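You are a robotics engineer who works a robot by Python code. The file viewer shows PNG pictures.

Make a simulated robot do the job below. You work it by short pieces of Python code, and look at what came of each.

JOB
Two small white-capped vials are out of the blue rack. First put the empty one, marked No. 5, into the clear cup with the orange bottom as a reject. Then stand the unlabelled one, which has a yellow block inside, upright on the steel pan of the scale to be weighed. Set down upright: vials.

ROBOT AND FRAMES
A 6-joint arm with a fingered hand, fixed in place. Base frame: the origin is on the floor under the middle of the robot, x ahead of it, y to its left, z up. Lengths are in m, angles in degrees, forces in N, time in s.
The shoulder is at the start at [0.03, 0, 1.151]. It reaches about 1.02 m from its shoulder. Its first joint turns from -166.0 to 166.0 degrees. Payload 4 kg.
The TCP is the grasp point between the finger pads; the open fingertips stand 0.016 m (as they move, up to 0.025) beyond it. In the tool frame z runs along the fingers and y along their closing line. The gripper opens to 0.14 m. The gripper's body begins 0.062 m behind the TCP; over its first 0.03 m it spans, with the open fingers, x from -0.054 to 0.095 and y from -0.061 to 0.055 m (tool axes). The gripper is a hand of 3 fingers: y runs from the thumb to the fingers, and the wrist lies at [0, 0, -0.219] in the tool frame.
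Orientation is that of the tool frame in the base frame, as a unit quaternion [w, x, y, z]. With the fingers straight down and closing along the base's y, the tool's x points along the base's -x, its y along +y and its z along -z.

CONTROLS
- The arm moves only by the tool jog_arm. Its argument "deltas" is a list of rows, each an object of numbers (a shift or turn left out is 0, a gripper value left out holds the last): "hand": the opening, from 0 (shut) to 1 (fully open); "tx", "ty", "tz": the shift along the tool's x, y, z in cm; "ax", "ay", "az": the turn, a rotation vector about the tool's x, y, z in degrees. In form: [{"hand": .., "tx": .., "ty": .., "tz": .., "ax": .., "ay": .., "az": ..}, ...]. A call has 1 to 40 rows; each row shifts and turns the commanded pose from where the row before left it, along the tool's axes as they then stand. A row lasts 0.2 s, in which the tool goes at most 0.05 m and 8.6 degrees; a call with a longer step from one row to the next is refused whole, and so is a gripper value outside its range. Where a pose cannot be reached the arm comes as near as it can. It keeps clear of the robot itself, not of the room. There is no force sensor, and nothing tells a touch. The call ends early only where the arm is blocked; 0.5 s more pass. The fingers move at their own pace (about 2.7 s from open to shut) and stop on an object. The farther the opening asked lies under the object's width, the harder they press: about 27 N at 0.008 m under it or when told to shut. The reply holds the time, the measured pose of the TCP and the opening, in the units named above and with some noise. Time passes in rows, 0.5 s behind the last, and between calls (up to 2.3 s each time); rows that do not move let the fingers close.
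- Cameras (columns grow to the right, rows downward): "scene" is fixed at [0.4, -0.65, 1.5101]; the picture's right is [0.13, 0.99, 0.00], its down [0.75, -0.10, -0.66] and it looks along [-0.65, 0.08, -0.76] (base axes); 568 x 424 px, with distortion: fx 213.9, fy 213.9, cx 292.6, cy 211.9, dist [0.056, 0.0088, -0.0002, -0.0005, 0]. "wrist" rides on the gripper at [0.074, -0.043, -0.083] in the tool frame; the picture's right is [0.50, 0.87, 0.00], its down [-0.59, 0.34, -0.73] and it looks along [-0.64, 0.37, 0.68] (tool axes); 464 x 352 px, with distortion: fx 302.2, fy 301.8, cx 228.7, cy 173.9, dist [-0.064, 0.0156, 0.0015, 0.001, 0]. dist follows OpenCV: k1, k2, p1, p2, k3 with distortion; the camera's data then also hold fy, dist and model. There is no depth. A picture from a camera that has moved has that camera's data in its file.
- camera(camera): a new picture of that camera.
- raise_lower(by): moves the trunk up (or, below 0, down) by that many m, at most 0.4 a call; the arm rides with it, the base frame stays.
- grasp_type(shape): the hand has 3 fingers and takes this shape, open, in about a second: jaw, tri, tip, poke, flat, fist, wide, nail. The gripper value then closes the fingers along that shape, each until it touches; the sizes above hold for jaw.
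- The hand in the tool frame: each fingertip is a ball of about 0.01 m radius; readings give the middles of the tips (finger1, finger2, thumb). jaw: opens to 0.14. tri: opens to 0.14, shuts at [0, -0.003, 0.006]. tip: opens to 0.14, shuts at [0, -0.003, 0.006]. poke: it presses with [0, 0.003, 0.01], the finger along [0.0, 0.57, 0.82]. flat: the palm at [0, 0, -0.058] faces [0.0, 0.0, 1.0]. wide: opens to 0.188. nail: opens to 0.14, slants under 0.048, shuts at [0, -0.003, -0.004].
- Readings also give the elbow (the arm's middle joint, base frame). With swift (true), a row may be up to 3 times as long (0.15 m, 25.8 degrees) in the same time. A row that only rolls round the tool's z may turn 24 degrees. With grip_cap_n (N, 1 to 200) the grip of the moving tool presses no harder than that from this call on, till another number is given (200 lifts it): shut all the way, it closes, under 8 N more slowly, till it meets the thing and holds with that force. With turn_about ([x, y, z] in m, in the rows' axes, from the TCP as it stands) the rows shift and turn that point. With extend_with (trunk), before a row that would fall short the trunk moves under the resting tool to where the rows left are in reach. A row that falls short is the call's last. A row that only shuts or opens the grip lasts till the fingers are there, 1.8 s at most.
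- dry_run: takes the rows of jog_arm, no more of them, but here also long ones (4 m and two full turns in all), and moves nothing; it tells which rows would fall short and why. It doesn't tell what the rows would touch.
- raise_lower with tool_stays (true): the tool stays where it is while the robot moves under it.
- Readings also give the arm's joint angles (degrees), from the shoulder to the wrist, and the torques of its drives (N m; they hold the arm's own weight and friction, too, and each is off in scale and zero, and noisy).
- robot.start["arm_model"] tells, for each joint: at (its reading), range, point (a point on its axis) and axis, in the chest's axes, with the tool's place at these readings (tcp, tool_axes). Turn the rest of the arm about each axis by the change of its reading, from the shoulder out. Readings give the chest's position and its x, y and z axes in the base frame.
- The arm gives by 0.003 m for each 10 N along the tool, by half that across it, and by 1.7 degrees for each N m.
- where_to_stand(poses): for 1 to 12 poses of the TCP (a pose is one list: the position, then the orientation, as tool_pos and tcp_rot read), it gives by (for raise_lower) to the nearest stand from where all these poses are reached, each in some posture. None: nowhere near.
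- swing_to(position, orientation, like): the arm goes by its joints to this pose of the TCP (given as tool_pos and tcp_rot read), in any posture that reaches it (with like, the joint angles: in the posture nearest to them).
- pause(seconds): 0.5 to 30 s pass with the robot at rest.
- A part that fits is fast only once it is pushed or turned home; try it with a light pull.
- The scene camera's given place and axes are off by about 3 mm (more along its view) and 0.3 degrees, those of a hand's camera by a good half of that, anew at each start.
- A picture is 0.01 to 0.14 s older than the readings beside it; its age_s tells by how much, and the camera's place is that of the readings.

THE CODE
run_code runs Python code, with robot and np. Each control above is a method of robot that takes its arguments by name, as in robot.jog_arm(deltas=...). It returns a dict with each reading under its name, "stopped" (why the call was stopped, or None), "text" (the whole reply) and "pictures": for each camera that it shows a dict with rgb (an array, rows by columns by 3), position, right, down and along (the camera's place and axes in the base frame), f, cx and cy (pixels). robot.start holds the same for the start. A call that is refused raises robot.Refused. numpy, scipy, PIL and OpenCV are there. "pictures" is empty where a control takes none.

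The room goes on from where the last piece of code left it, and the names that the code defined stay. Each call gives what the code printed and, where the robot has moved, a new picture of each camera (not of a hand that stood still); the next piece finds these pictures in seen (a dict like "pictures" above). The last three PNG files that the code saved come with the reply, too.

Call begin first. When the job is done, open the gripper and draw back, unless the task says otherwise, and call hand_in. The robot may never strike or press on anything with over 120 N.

Request:
begin()

```text
The code runs in /workdir/runs/start0.
time_s: 0.0
tool_pos: [0.2329, -0.3364, 1.0121]
tcp_rot: [0.0, 0.0, 1.0, 0.0]
grip_width: 0.1402
shape: jaw
fingertips: [[0.0694, 0.0397, 0.0062], [-0.0687, 0.0401, 0.0055], [0.0003, -0.0802, 0.0059]]
joint angles: [58.9, 14.9, 0.0, 143.7, 0.0, 90.0, -148.9]
joint torques: [1.07, -8.59, -0.79, -9.49, -0.1, -0.2, 0.04]
elbow: [0.0789, -0.0813, 1.5009]
trunk travel left (down, up): [-0.15, 0.44]
chest position: [-0.0, -0.0001, 1.1499]
chest axes: [[1.0, -0.0004, -0.0001], [0.0004, 1.0, 0.0001], [0.0001, -0.0001, 1.0]]
at 0 s; pictures: scene, wrist
```

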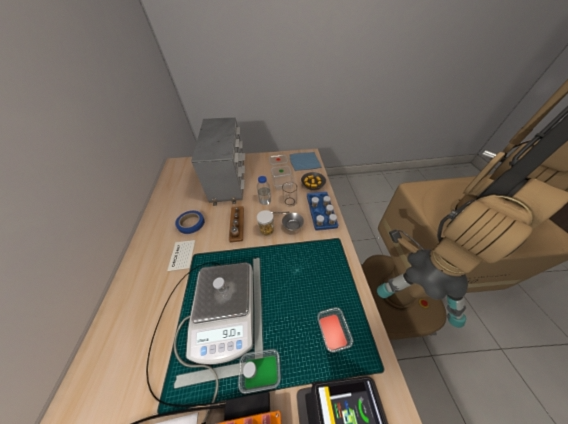

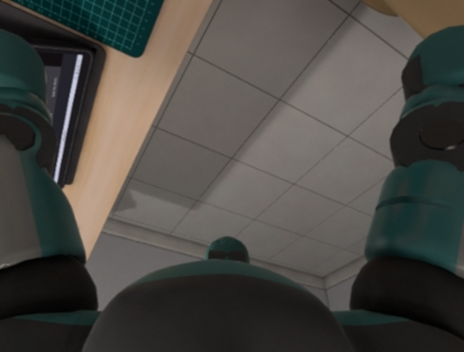

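```python
from PIL import Image
import cv2
s=robot.start
for k,v in s.items():
    if k!='pictures': print(k, v)
for c,p in s['pictures'].items():
    print(c,{k:v for k,v in p.items() if k!='rgb'})
im=s['pictures']['scene']['rgb']
def crop(im,x0,y0,x1,y1,sc,name):
    Image.fromarray(im[y0:y1,x0:x1]).resize(((x1-x0)*sc,(y1-y0)*sc),Image.LANCZOS).save(name)
crop(im,160,230,400,424,5,'a.png')
crop(im,170,110,360,260,6,'b.png')
```

```text
stopped None
text time_s: 0.0
tool_pos: [0.2329, -0.3364, 1.0121]
tcp_rot: [0.0, 0.0, 1.0, 0.0]
grip_width: 0.1402
shape: jaw
fingertips: [[0.0694, 0.0397, 0.0062], [-0.0687, 0.0401, 0.0055], [0.0003, -0.0802, 0.0059]]
joint angles: [58.9, 14.9, 0.0, 143.7, 0.0, 90.0, -148.9]
joint torques: [1.07, -8.59, -0.79, -9.49, -0.1, -0.2, 0.04]
elbow: [0.0789, -0.0813, 1.5009]
trunk travel left (down, up): [-0.15, 0.44]
chest position: [-0.0, -0.0001, 1.1499]
chest axes: [[1.0, -0.0004, -0.0001], [0.0004, 1.0, 0.0001], [0.0001, -0.0001, 1.0]]
time_s 0.0
tool_pos [0.2329, -0.3364, 1.0121]
tcp_rot [0.0, 0.0, 1.0, 0.0]
grip_width 0.1402
shape jaw
fingertips [[0.0694, 0.0397, 0.0062], [-0.0687, 0.0401, 0.0055], [0.0003, -0.0802, 0.0059]]
joint angles [58.9, 14.9, 0.0, 143.7, 0.0, 90.0, -148.9]
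joint torques [1.07, -8.59, -0.79, -9.49, -0.1, -0.2, 0.04]
elbow [0.0789, -0.0813, 1.5009]
trunk travel left (down, up) [-0.15, 0.44]
chest position [-0.0, -0.0001, 1.1499]
chest axes [[1.0, -0.0004, -0.0001], [0.0004, 1.0, 0.0001], [0.0001, -0.0001, 1.0]]
arm_model {'at': [58.85, 14.91, 0.0, 143.7, 0.01, 89.96, -148.85], 'range': [[-164.0, 164.0], [-52.0, 84.0], [0.0, 0.0], [28.0, 167.0], [-164.0, 164.0], [-115.0, 115.0], [-172.0, 172.0]], 'point': [[0.0299, 0.0001, -0.1654], [0.0299, 0.0001, 0.0002], [0.0444, -0.024, 0.1058], [0.0783, -0.0801, 0.352], [0.1812, -0.2503, 0.0812], [0.2329, -0.3359, 0.0812], [0.233, -0.3359, 0.0162]], 'axis': [[0.0001, -0.0001, -1.0], [0.0, 0.0, 0.0], [0.0, 0.0, 0.0], [0.0, 0.0, 0.0], [0.5172, -0.8559, 0.0001], [0.8559, 0.5172, 0.0003], [0.0007, -0.0005, -1.0]], 'slides': [False, False, False, False, False, False, False], 'tcp': [0.2331, -0.336, -0.1378], 'tool_axes': [[-1.0, 0.0, -0.0007], [0.0, 1.0, -0.0005], [0.0007, -0.0005, -1.0]]}
scene {'position': array([ 0.4   , -0.65  ,  1.5101]), 'right': array([0.1279, 0.9918, 0.    ]), 'down': array([ 0.7491, -0.0966, -0.6554]), 'along': array([-0.65  ,  0.0838, -0.7553]), 'f': 213.9, 'cx': 292.6, 'cy': 211.9, 'fy': 213.9, 'dist': array([ 0.056 ,  0.0088, -0.0002, -0.0005,  0.    ]), 'model': 'radial', 'age_s': 0.052}
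wrist {'position': array([ 0.1592, -0.3777,  1.0972]), 'right': array([-0.4982,  0.867 , -0.0011]), 'down': array([0.5879, 0.3387, 0.7347]), 'along': array([ 0.6374,  0.3653, -0.6784]), 'f': 302.2, 'cx': 228.7, 'cy': 173.9, 'fy': 301.8, 'dist': array([-0.064 ,  0.0156,  0.0015,  0.001 ,  0.    ]), 'model': 'radial', 'age_s': 0.029}
at 0 s; pictures: a.png, b.png
```

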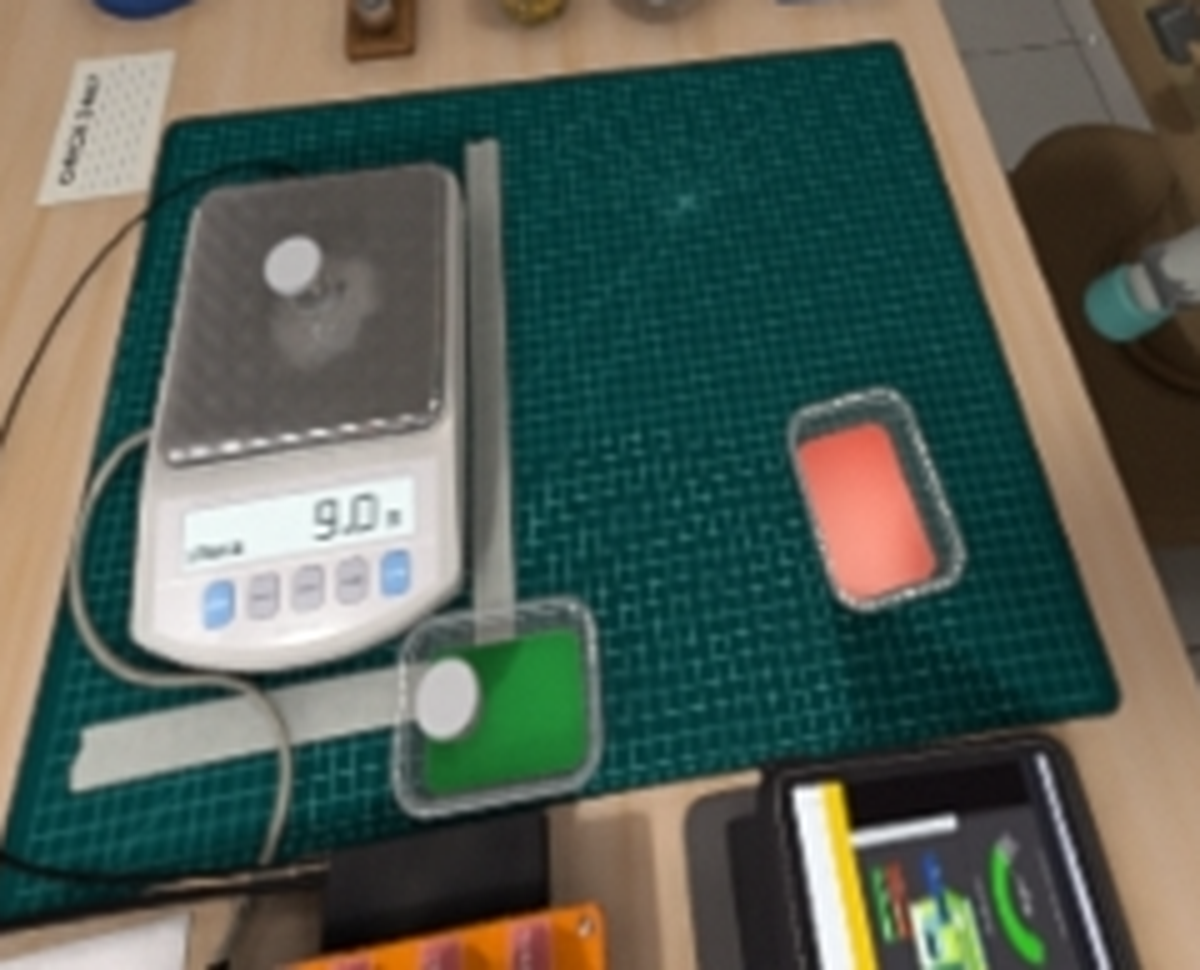

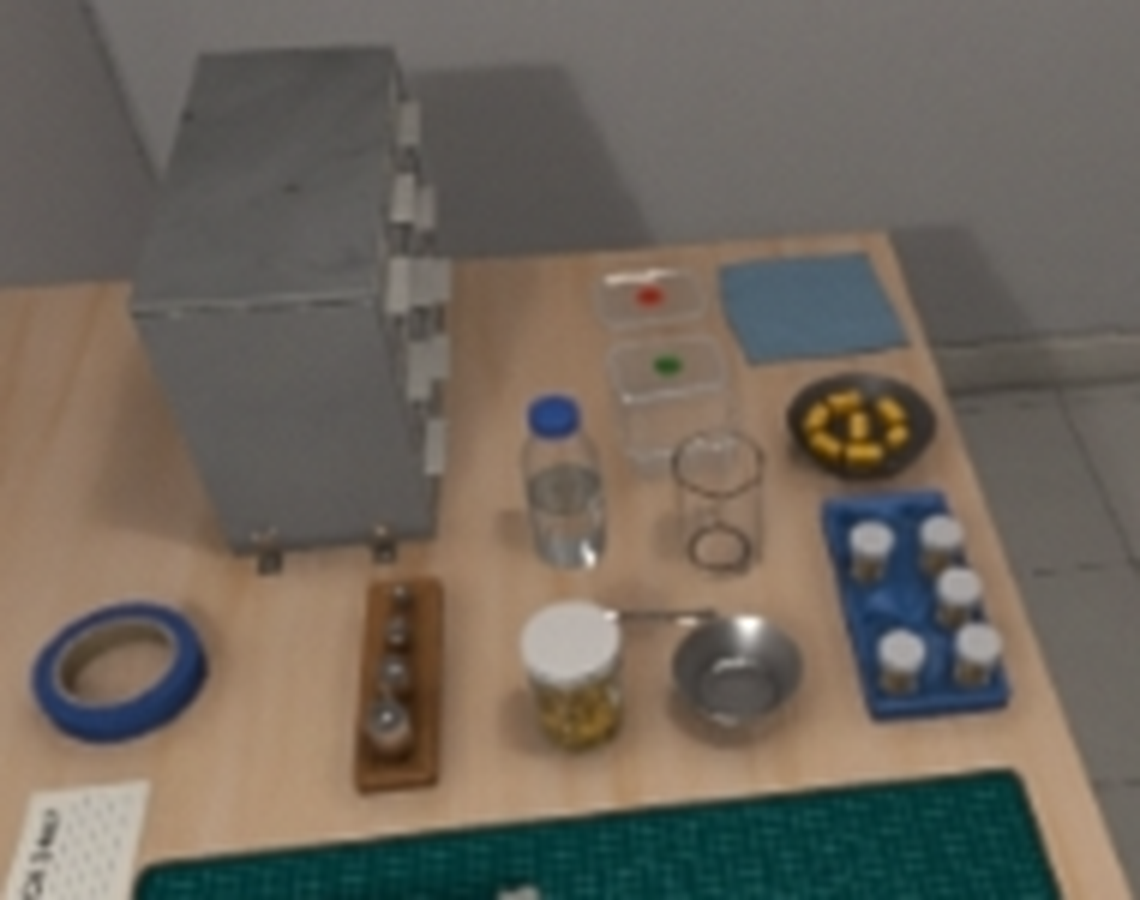

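```python
from scipy.spatial.transform import Rotation as Rot
np.set_printoptions(precision=4,suppress=True)
def K(p): return np.array([[p['f'],0,p['cx']],[0,p['fy'],p['cy']],[0,0,1.]])
def Rc(p): return np.array([p['right'],p['down'],p['along']]).T
def ray(p,u,v):
    n=cv2.undistortPoints(np.array([[[u,v]]],float),K(p),np.array(p['dist'],float))[0,0]
    d=Rc(p)@np.array([n[0],n[1],1.]); return np.array(p['position']),d/np.linalg.norm(d)
def onz(p,u,v,z):
    o,d=ray(p,u,v); return o+d*(z-o[2])/d[2]
def proj(p,X):
    X=np.atleast_2d(np.array(X,float)); c=(X-p['position'])@Rc(p)
    return cv2.projectPoints(c,np.zeros(3),np.zeros(3),K(p),np.array(p['dist'],float))[0][:,0]
def tri(obs):
    A=np.zeros((3,3));b=np.zeros(3)
    for p,u,v in obs:
        o,d=ray(p,u,v);M=np.eye(3)-np.outer(d,d);A+=M;b+=M@o
    X=np.linalg.solve(A,b)
    return X,[ (proj(p,X)[0]-[u,v]).round(1) for p,u,v in obs]
S0=s['pictures']['scene'];W0=s['pictures']['wrist']
print(tri([(S0,383.8,372),(W0,137,58)]))
for z in (0.85,0.9,0.95):
    print(z,[onz(S0,*uv,z) for uv in [(218.5,283),(249.3,369.6),(335,330),(383.8,372),(340,238.5),(222,292)]])
crop(W0['rgb'],0,0,232,176,4,'a.png')
```

```text
(array([ 0.3627, -0.3895,  0.7483]), [array([-0.4, -0.2]), array([0.4, 0.7])])
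0.85 [array([ 0.0953, -0.8452,  0.85  ]), array([ 0.3242, -0.7467,  0.85  ]), array([ 0.2697, -0.5165,  0.85  ]), array([ 0.3681, -0.4236,  0.85  ]), array([-0.0173, -0.4205,  0.85  ]), array([ 0.1253, -0.8317,  0.85  ])]
0.9 [array([ 0.1184, -0.8304,  0.9   ]), array([ 0.33  , -0.7394,  0.9   ]), array([ 0.2796, -0.5266,  0.9   ]), array([ 0.3705, -0.4407,  0.9   ]), array([ 0.0143, -0.4378,  0.9   ]), array([ 0.1461, -0.8179,  0.9   ])]
0.95 [array([ 0.1414, -0.8156,  0.95  ]), array([ 0.3357, -0.7321,  0.95  ]), array([ 0.2894, -0.5367,  0.95  ]), array([ 0.3729, -0.4579,  0.95  ]), array([ 0.0459, -0.4552,  0.95  ]), array([ 0.1669, -0.8042,  0.95  ])]
at 0 s; pictures: a.png
```

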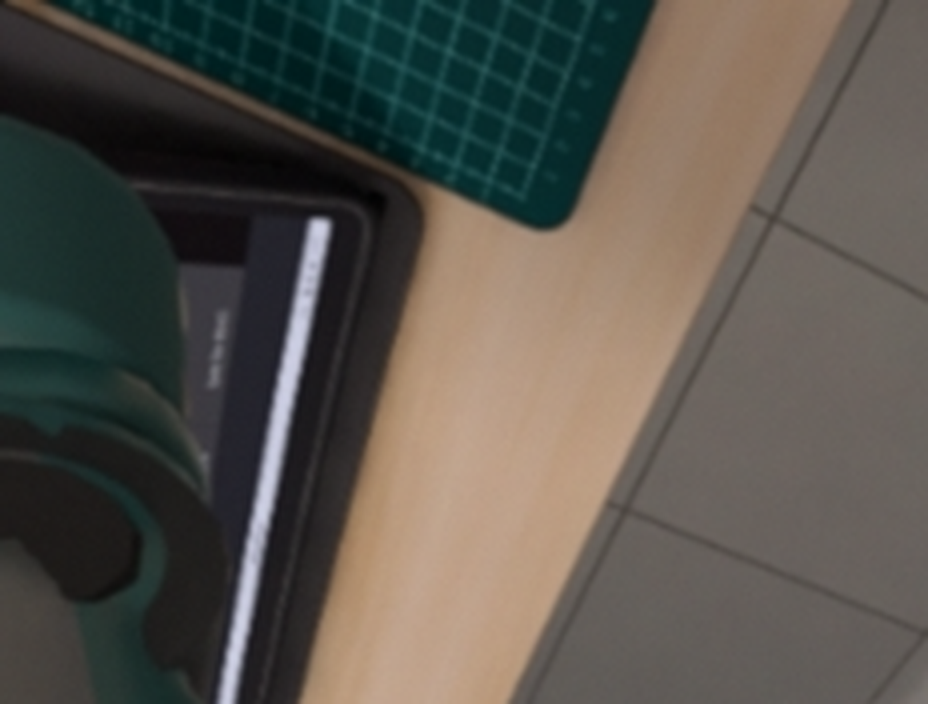

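```python
def q2R(q): return Rot.from_quat([q[1],q[2],q[3],q[0]])
def R2q(R):
    x=R.as_quat(); return [x[3],x[0],x[1],x[2]]
last=dict(s)
def upd(r):
    global last
    last=r
    if r.get('stopped'): print('STOPPED',r['stopped'])
    return r
def pose(): return np.array(last['tool_pos']),q2R(last['tcp_rot'])
Rdown=q2R([0,0,1,0])
def yawR(a): return Rot.from_euler('z',a,degrees=True)*Rdown
def rows_to(p0,R0,p1,R1,step=0.03,ang=7.5,hand=None):
    p1=np.array(p1,float)
    rv=(R0.inv()*R1).as_rotvec()
    n=int(max(1,np.ceil(np.linalg.norm(p1-p0)/step),np.ceil(np.degrees(np.linalg.norm(rv))/ang)))
    rows=[];R=R0
    for i in range(n):
        d=R.inv().apply((p1-p0)/n)*100; a=np.degrees(rv/n)
        row=dict(tx=d[0],ty=d[1],tz=d[2],ax=a[0],ay=a[1],az=a[2])
        if hand is not None: row['hand']=hand
        rows.append({k:float(v) for k,v in row.items()}); R=R*Rot.from_rotvec(rv/n)
    return rows
def show():
    p,R=pose(); print('pos',p,'zaxis',R.apply([0,0,1]),'yaxis',R.apply([0,1,0]),'w',last['grip_width'],'q',last['joint angles'],'t',last['time_s'])
def go(p1,R1=None,step=0.03,ang=7.5,hand=None,dry=False,**kw):
    p0,R0=pose()
    if R1 is None: R1=R0
    rows=rows_to(p0,R0,p1,R1,step,ang,hand)
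    if dry:
        r=robot.dry_run(deltas=rows[:40]); print(r['text']); return
    for i in range(0,len(rows),40):
        r=upd(robot.jog_arm(deltas=rows[i:i+40],**kw))
        if r.get('stopped'): break
    show(); return r
print(onz(S0,75,424,0.75),onz(S0,167,158,0.75),onz(S0,318,149,0.75),onz(S0,420,424,0.75))
go([0.22,-0.55,1.05],yawR(-120),dry=True)
```

```text
[ 0.3432 -1.1648  0.75  ] [-0.7614 -1.24    0.75  ] [-0.7515 -0.3409  0.75  ] [ 0.4624 -0.3456  0.75  ]
every row is in reach
fingertips at the last pose, as now bent (base frame): [[0.289, -0.51, 1.045], [0.22, -0.63, 1.045], [0.151, -0.51, 1.045]]
at 0 s; pictures: scene, wrist
```

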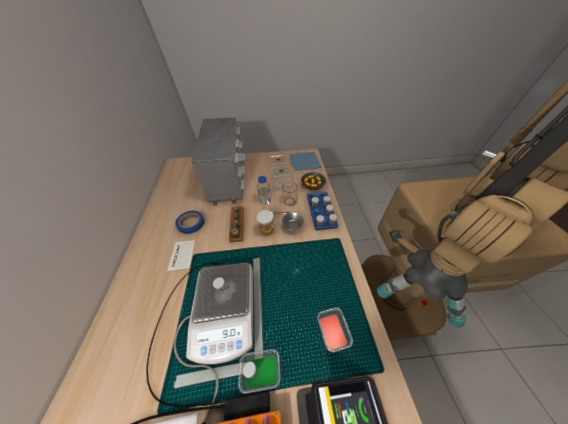

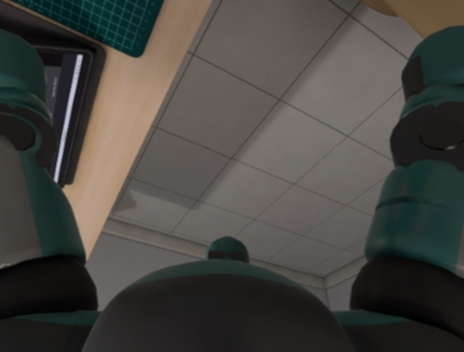

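```python
r=go([0.22,-0.58,1.03],yawR(-120))
def snap(c='wrist'):
    r=robot.camera(camera=c); return r['pictures'][c]
W1=snap()
crop(W1['rgb'],0,0,464,352,3,'a.png')
```

```text
pos [ 0.22   -0.579   1.0295] zaxis [-0.0007 -0.0027 -1.    ] yaxis [ 0.866  -0.5     0.0007] w 0.1402 q [71.8, 38.8, 0.0, 123.4, -0.2, 90.0, -41.6] t 3.7
at 4 s; pictures: scene, wrist, a.png
```

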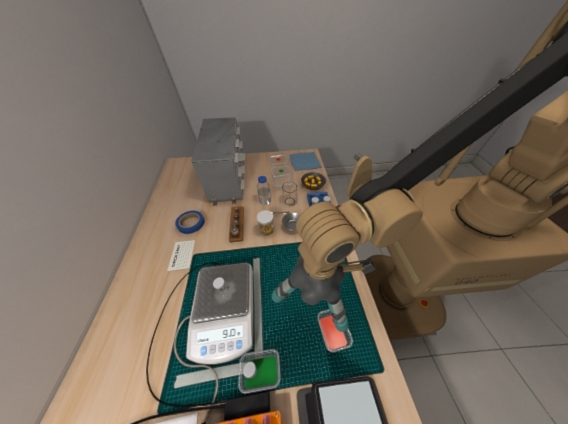

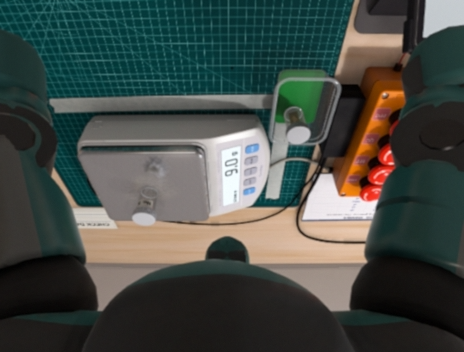

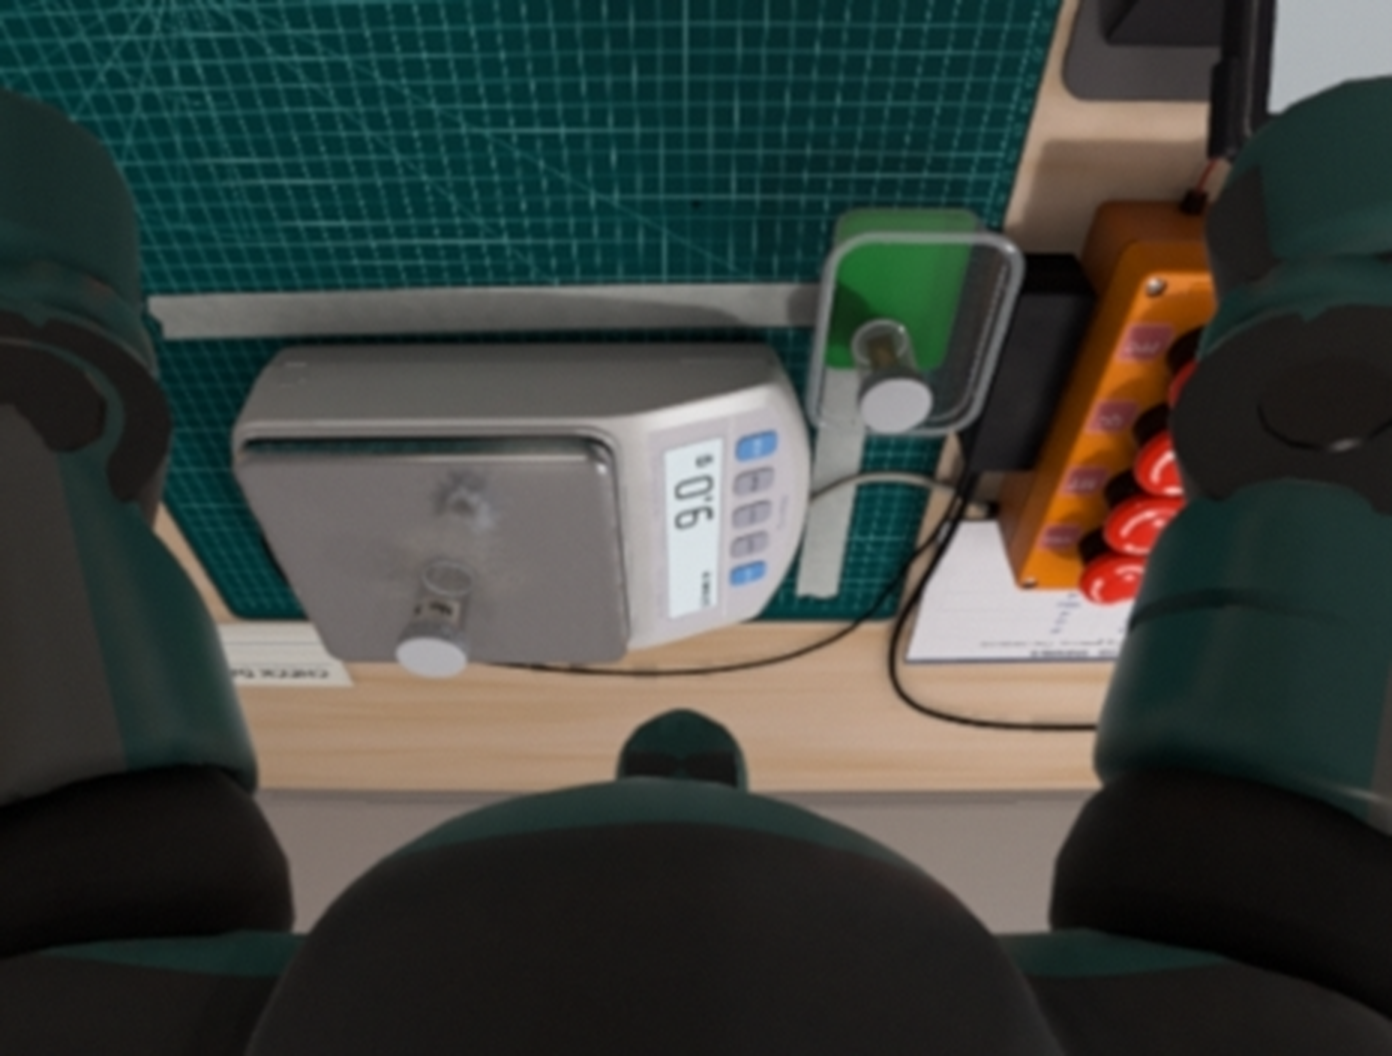

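```python
capA,e=tri([(S0,218.4,282.8),(W1,431/3-.33,656/3-.33)]);print(capA,e)
capB,e=tri([(S0,249.0,369.4),(W1,895/3-.33,403/3-.33)]);print(capB,e)
print('baseA',[onz(W1,448/3-.33,577/3-.33,z) for z in (0.78,0.79,0.8,0.81,0.82)])
print('baseB',[onz(W1,880/3-.33,343/3-.33,z) for z in (0.75,0.755,0.76)])
Image.fromarray(W1['rgb'][::-1,::-1].copy()).crop((464-360,352-240,464-110,352-50)).resize((1250,950),Image.LANCZOS).save('a.png')
```

```text
[ 0.1033 -0.8379  0.8768] [array([ 0. , -1.2]), array([ 2.4, -0.8])]
[ 0.3152 -0.757   0.7929] [array([-0.4, -0.8]), array([ 1.5, -0.8])]
baseA [array([ 0.0778, -0.9007,  0.78  ]), array([ 0.0821, -0.8884,  0.79  ]), array([ 0.0864, -0.8761,  0.8   ]), array([ 0.0906, -0.8638,  0.81  ]), array([ 0.0949, -0.8516,  0.82  ])]
baseB [array([ 0.3124, -0.7562,  0.75  ]), array([ 0.3112, -0.7526,  0.755 ]), array([ 0.3099, -0.7489,  0.76  ])]
at 4 s; pictures: a.png
```

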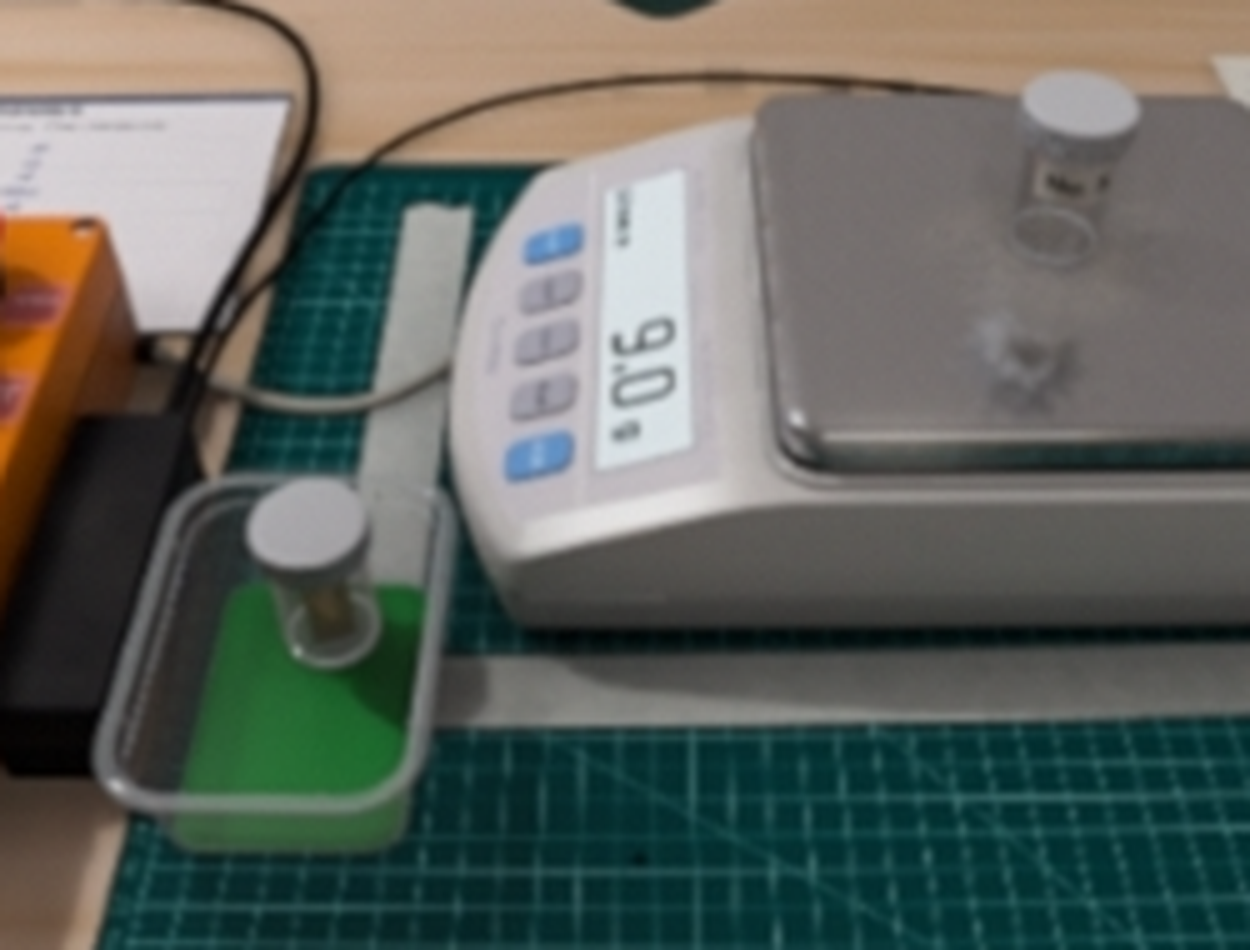

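```python
def up(p,name,sc=3,box=None):
    im=Image.fromarray(p['rgb'])
    if box: im=im.crop(box)
    im.resize((im.width*sc,im.height*sc),Image.BICUBIC).save(name)
go([0.12,-0.74,0.98],yawR(-120)); W2=snap(); up(W2,'a.png')
go([0.28,-0.68,0.95],yawR(-120)); W3=snap(); up(W3,'b.png')
```

```text
pos [ 0.1212 -0.7394  0.9778] zaxis [-0.0017 -0.001  -1.    ] yaxis [ 0.866 -0.5   -0.001] w 0.1402 q [82.9, 64.4, 0.0, 109.4, -0.1, 90.1, -52.9] t 5.8
pos [ 0.2811 -0.679   0.9548] zaxis [ 0.0032  0.0065 -1.    ] yaxis [ 0.8647 -0.5023 -0.0005] w 0.1402 q [69.8, 62.2, 0.0, 115.8, 0.3, 90.2, -39.7] t 7.4
at 7 s; pictures: scene, wrist, a.png, b.png
```

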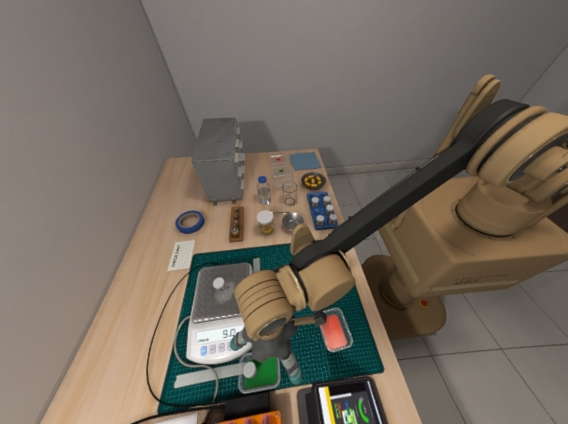

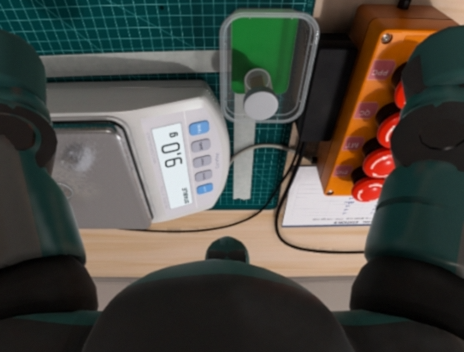

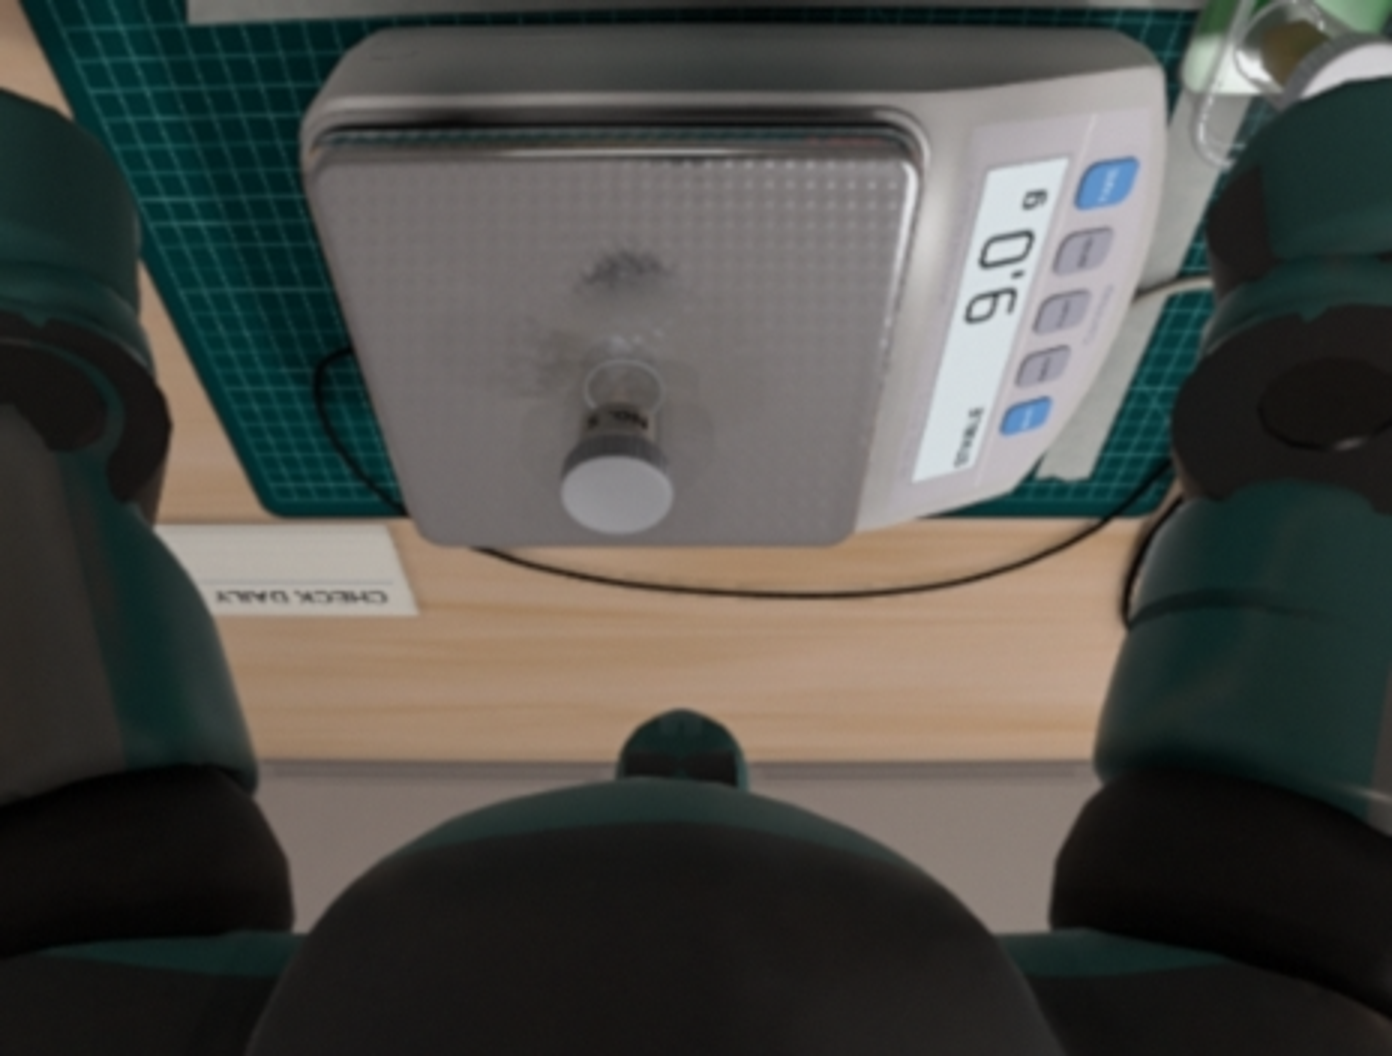

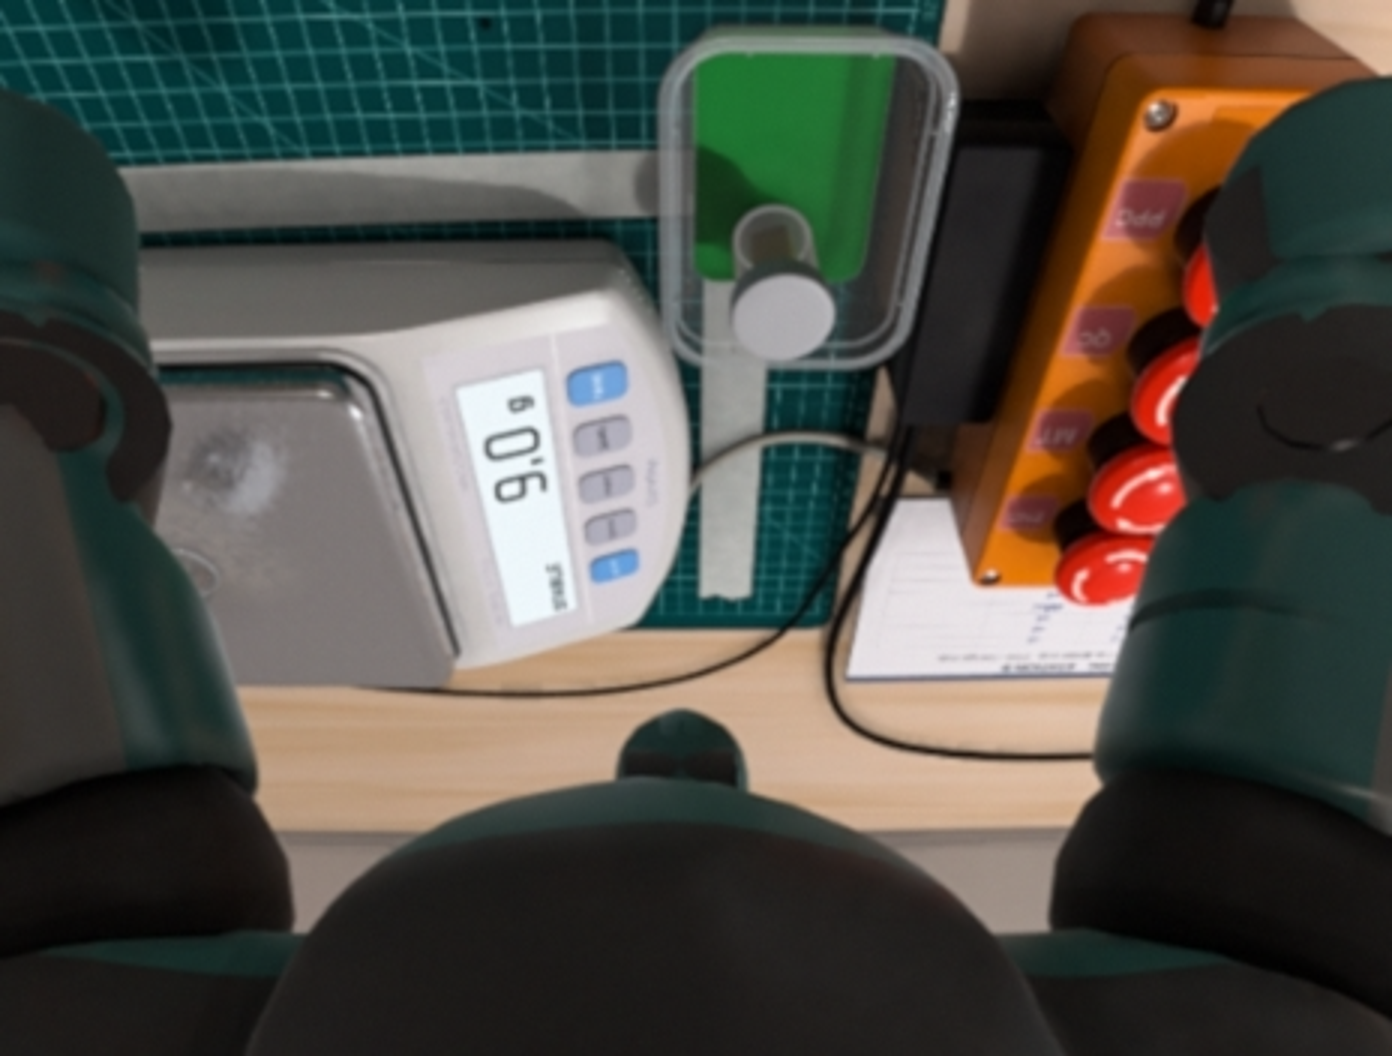

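```python
def P(p,x,y,sc=3): return (p,(x+.5)/sc-.5,(y+.5)/sc-.5)
r=upd(robot.pause(seconds=0.5)); show()
print(W3['position'],W3['age_s']); W3b=snap(); print(W3b['position'])
print('capA',tri([P(W1,431,656),P(W2,617,493)]), tri([P(W1,431,656),P(W2,617,493),(S0,218.4,282.8)]))
print('baseA',tri([P(W1,448,577),P(W2,623,385)]))
print('capB',tri([P(W1,895,403),P(W3,783,317)]), tri([P(W1,895,403),P(W3,783,317),(S0,249,369.4)]))
print('baseB',tri([P(W1,880,343),P(W3,772,240)]))
print('btn',tri([P(W1,756,445),P(W2,1107,183),P(W3,597,384),(S0,160+395.5/5-.5,230+573/5-.5)]))
print('btn',tri([P(W1,756,445),P(W2,1107,183),P(W3,597,384)]))
print('screw',tri([P(W1,1156,287),P(W3,1159,114)]))
up(W3b,'a.png',8,(200,0,340,140))
```

```text
pos [ 0.2809 -0.6792  0.9549] zaxis [ 0.0059  0.0057 -1.    ] yaxis [ 0.8652 -0.5015  0.0023] w 0.1402 q [69.8, 62.2, 0.0, 115.8, 0.4, 90.2, -39.8] t 7.9
[ 0.2799 -0.5919  1.0395] 0.037
[ 0.2795 -0.5921  1.0396]
capA (array([ 0.1003, -0.8384,  0.878 ]), [array([0.2, 0.2]), array([-0.3, -0.3])]) (array([ 0.102 , -0.839 ,  0.8763]), [array([ 1.8, -0.6]), array([ 1.8, -1.3]), array([-0.3, -1.5])])
baseA (array([ 0.1002, -0.8357,  0.8327]), [array([-0.1, -0.1]), array([0.1, 0.1])])
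capB (array([ 0.3108, -0.7529,  0.8005]), [array([-0.4,  0.5]), array([ 0.6, -0.7])]) (array([ 0.3138, -0.7574,  0.7933]), [array([ 0.5, -0.4]), array([ 2.8, -1.1]), array([-0.6, -1.5])])
baseB (array([ 0.3099, -0.7503,  0.7588]), [array([-0.2,  0.2]), array([ 0.3, -0.4])])
btn (array([ 0.2525, -0.7866,  0.7909]), [array([ 0.9, -0. ]), array([-1. ,  0.5]), array([ 3.1, -0.7]), array([ 0.1, -1.6])])
btn (array([ 0.2504, -0.783 ,  0.796 ]), [array([-0.3,  0.6]), array([-0.2, -0.5]), array([ 0.6, -0.4])])
screw (array([ 0.4021, -0.6855,  0.8084]), [array([-0.3,  0. ]), array([ 0.6, -0. ])])
at 8 s; pictures: scene, wrist, a.png
```

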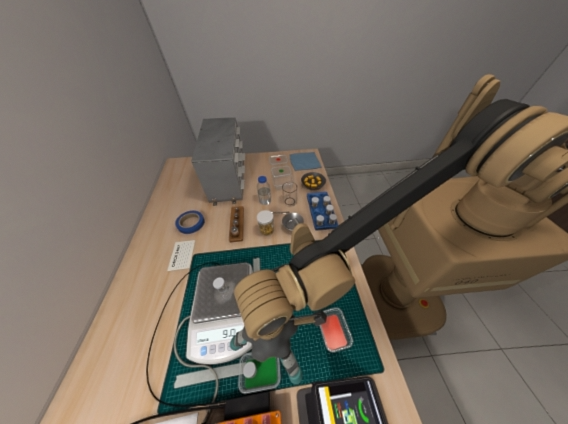

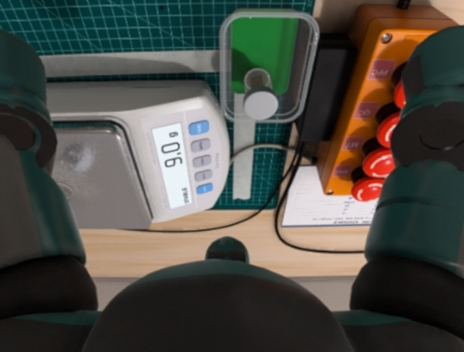

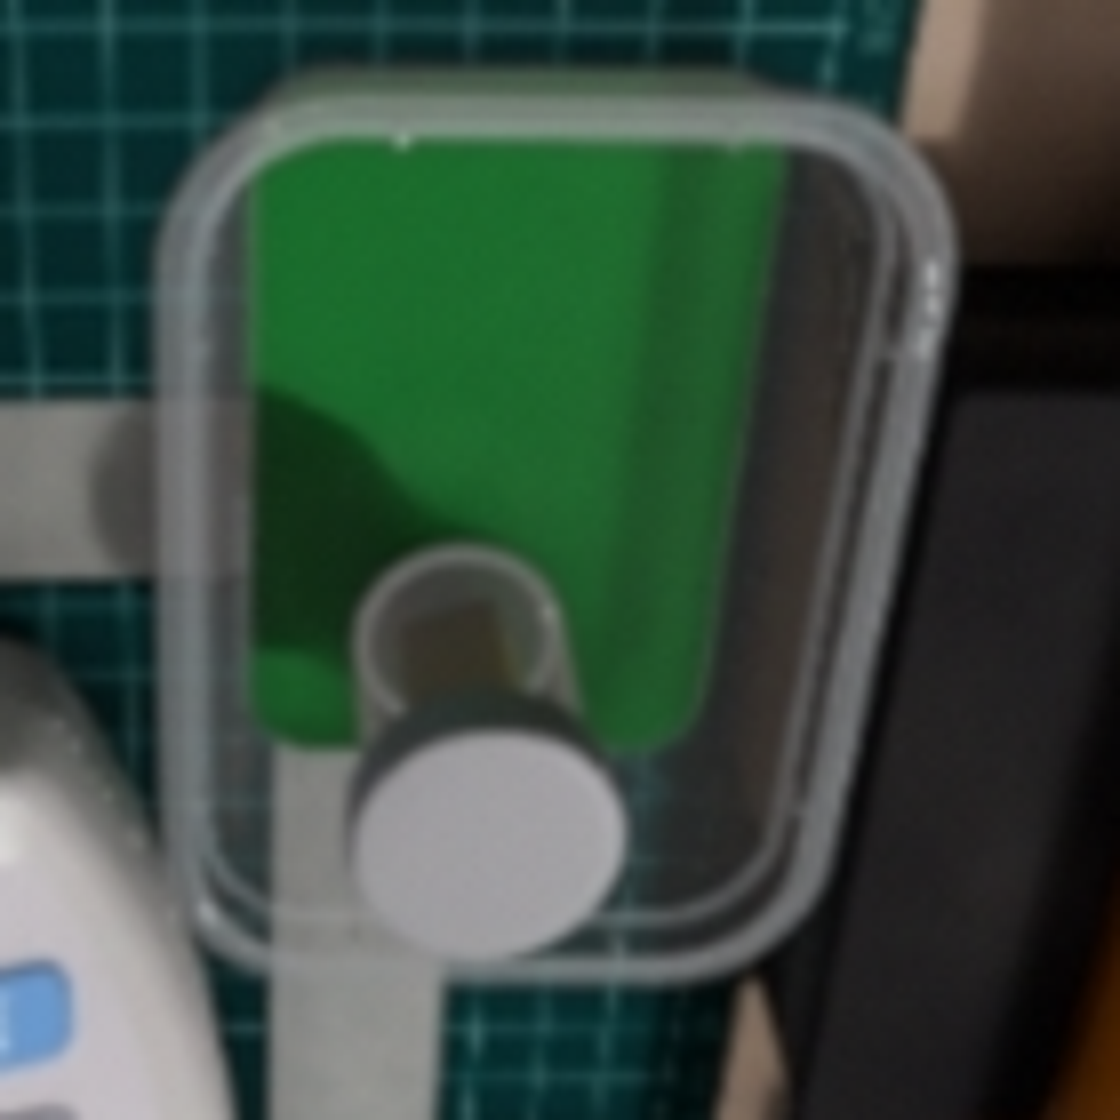

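```python
def settle(t=0.5):
    upd(robot.pause(seconds=t))
def snap(c='wrist'):
    r=robot.camera(camera=c); 
    if 'tool_pos' in r: upd(r)
    return r['pictures'][c]
go([0.235,-0.74,0.95],yawR(-30)); settle(); W4=snap(); up(W4,'a.png')
go([0.19,-0.50,0.95],yawR(-30)); settle(); W5=snap(); up(W5,'b.png')
go([0.245,-0.44,0.95],yawR(-120)); settle(); W6=snap(); up(W6,'c.png')
```

```text
pos [ 0.2343 -0.7418  0.9485] zaxis [-0.0015 -0.0058 -1.    ] yaxis [ 0.4969  0.8678 -0.0058] w 0.1402 q [74.5, 72.0, 0.0, 106.5, -0.2, 89.7, -134.7] t 10.8
pos [ 0.1895 -0.5032  0.9492] zaxis [ 0.001   0.0039 -1.    ] yaxis [0.5003 0.8659 0.0039] w 0.1402 q [72.4, 38.3, 0.0, 142.9, 0.1, 90.2, -132.4] t 13.7
pos [ 0.2453 -0.4382  0.9495] zaxis [-0.0097 -0.0033 -0.9999] yaxis [ 0.866  -0.5    -0.0067] w 0.1402 q [63.5, 34.1, 0.0, 146.9, -0.5, 90.0, -33.4] t 17.0
at 18 s; pictures: scene, wrist, a.png, b.png, c.png
```

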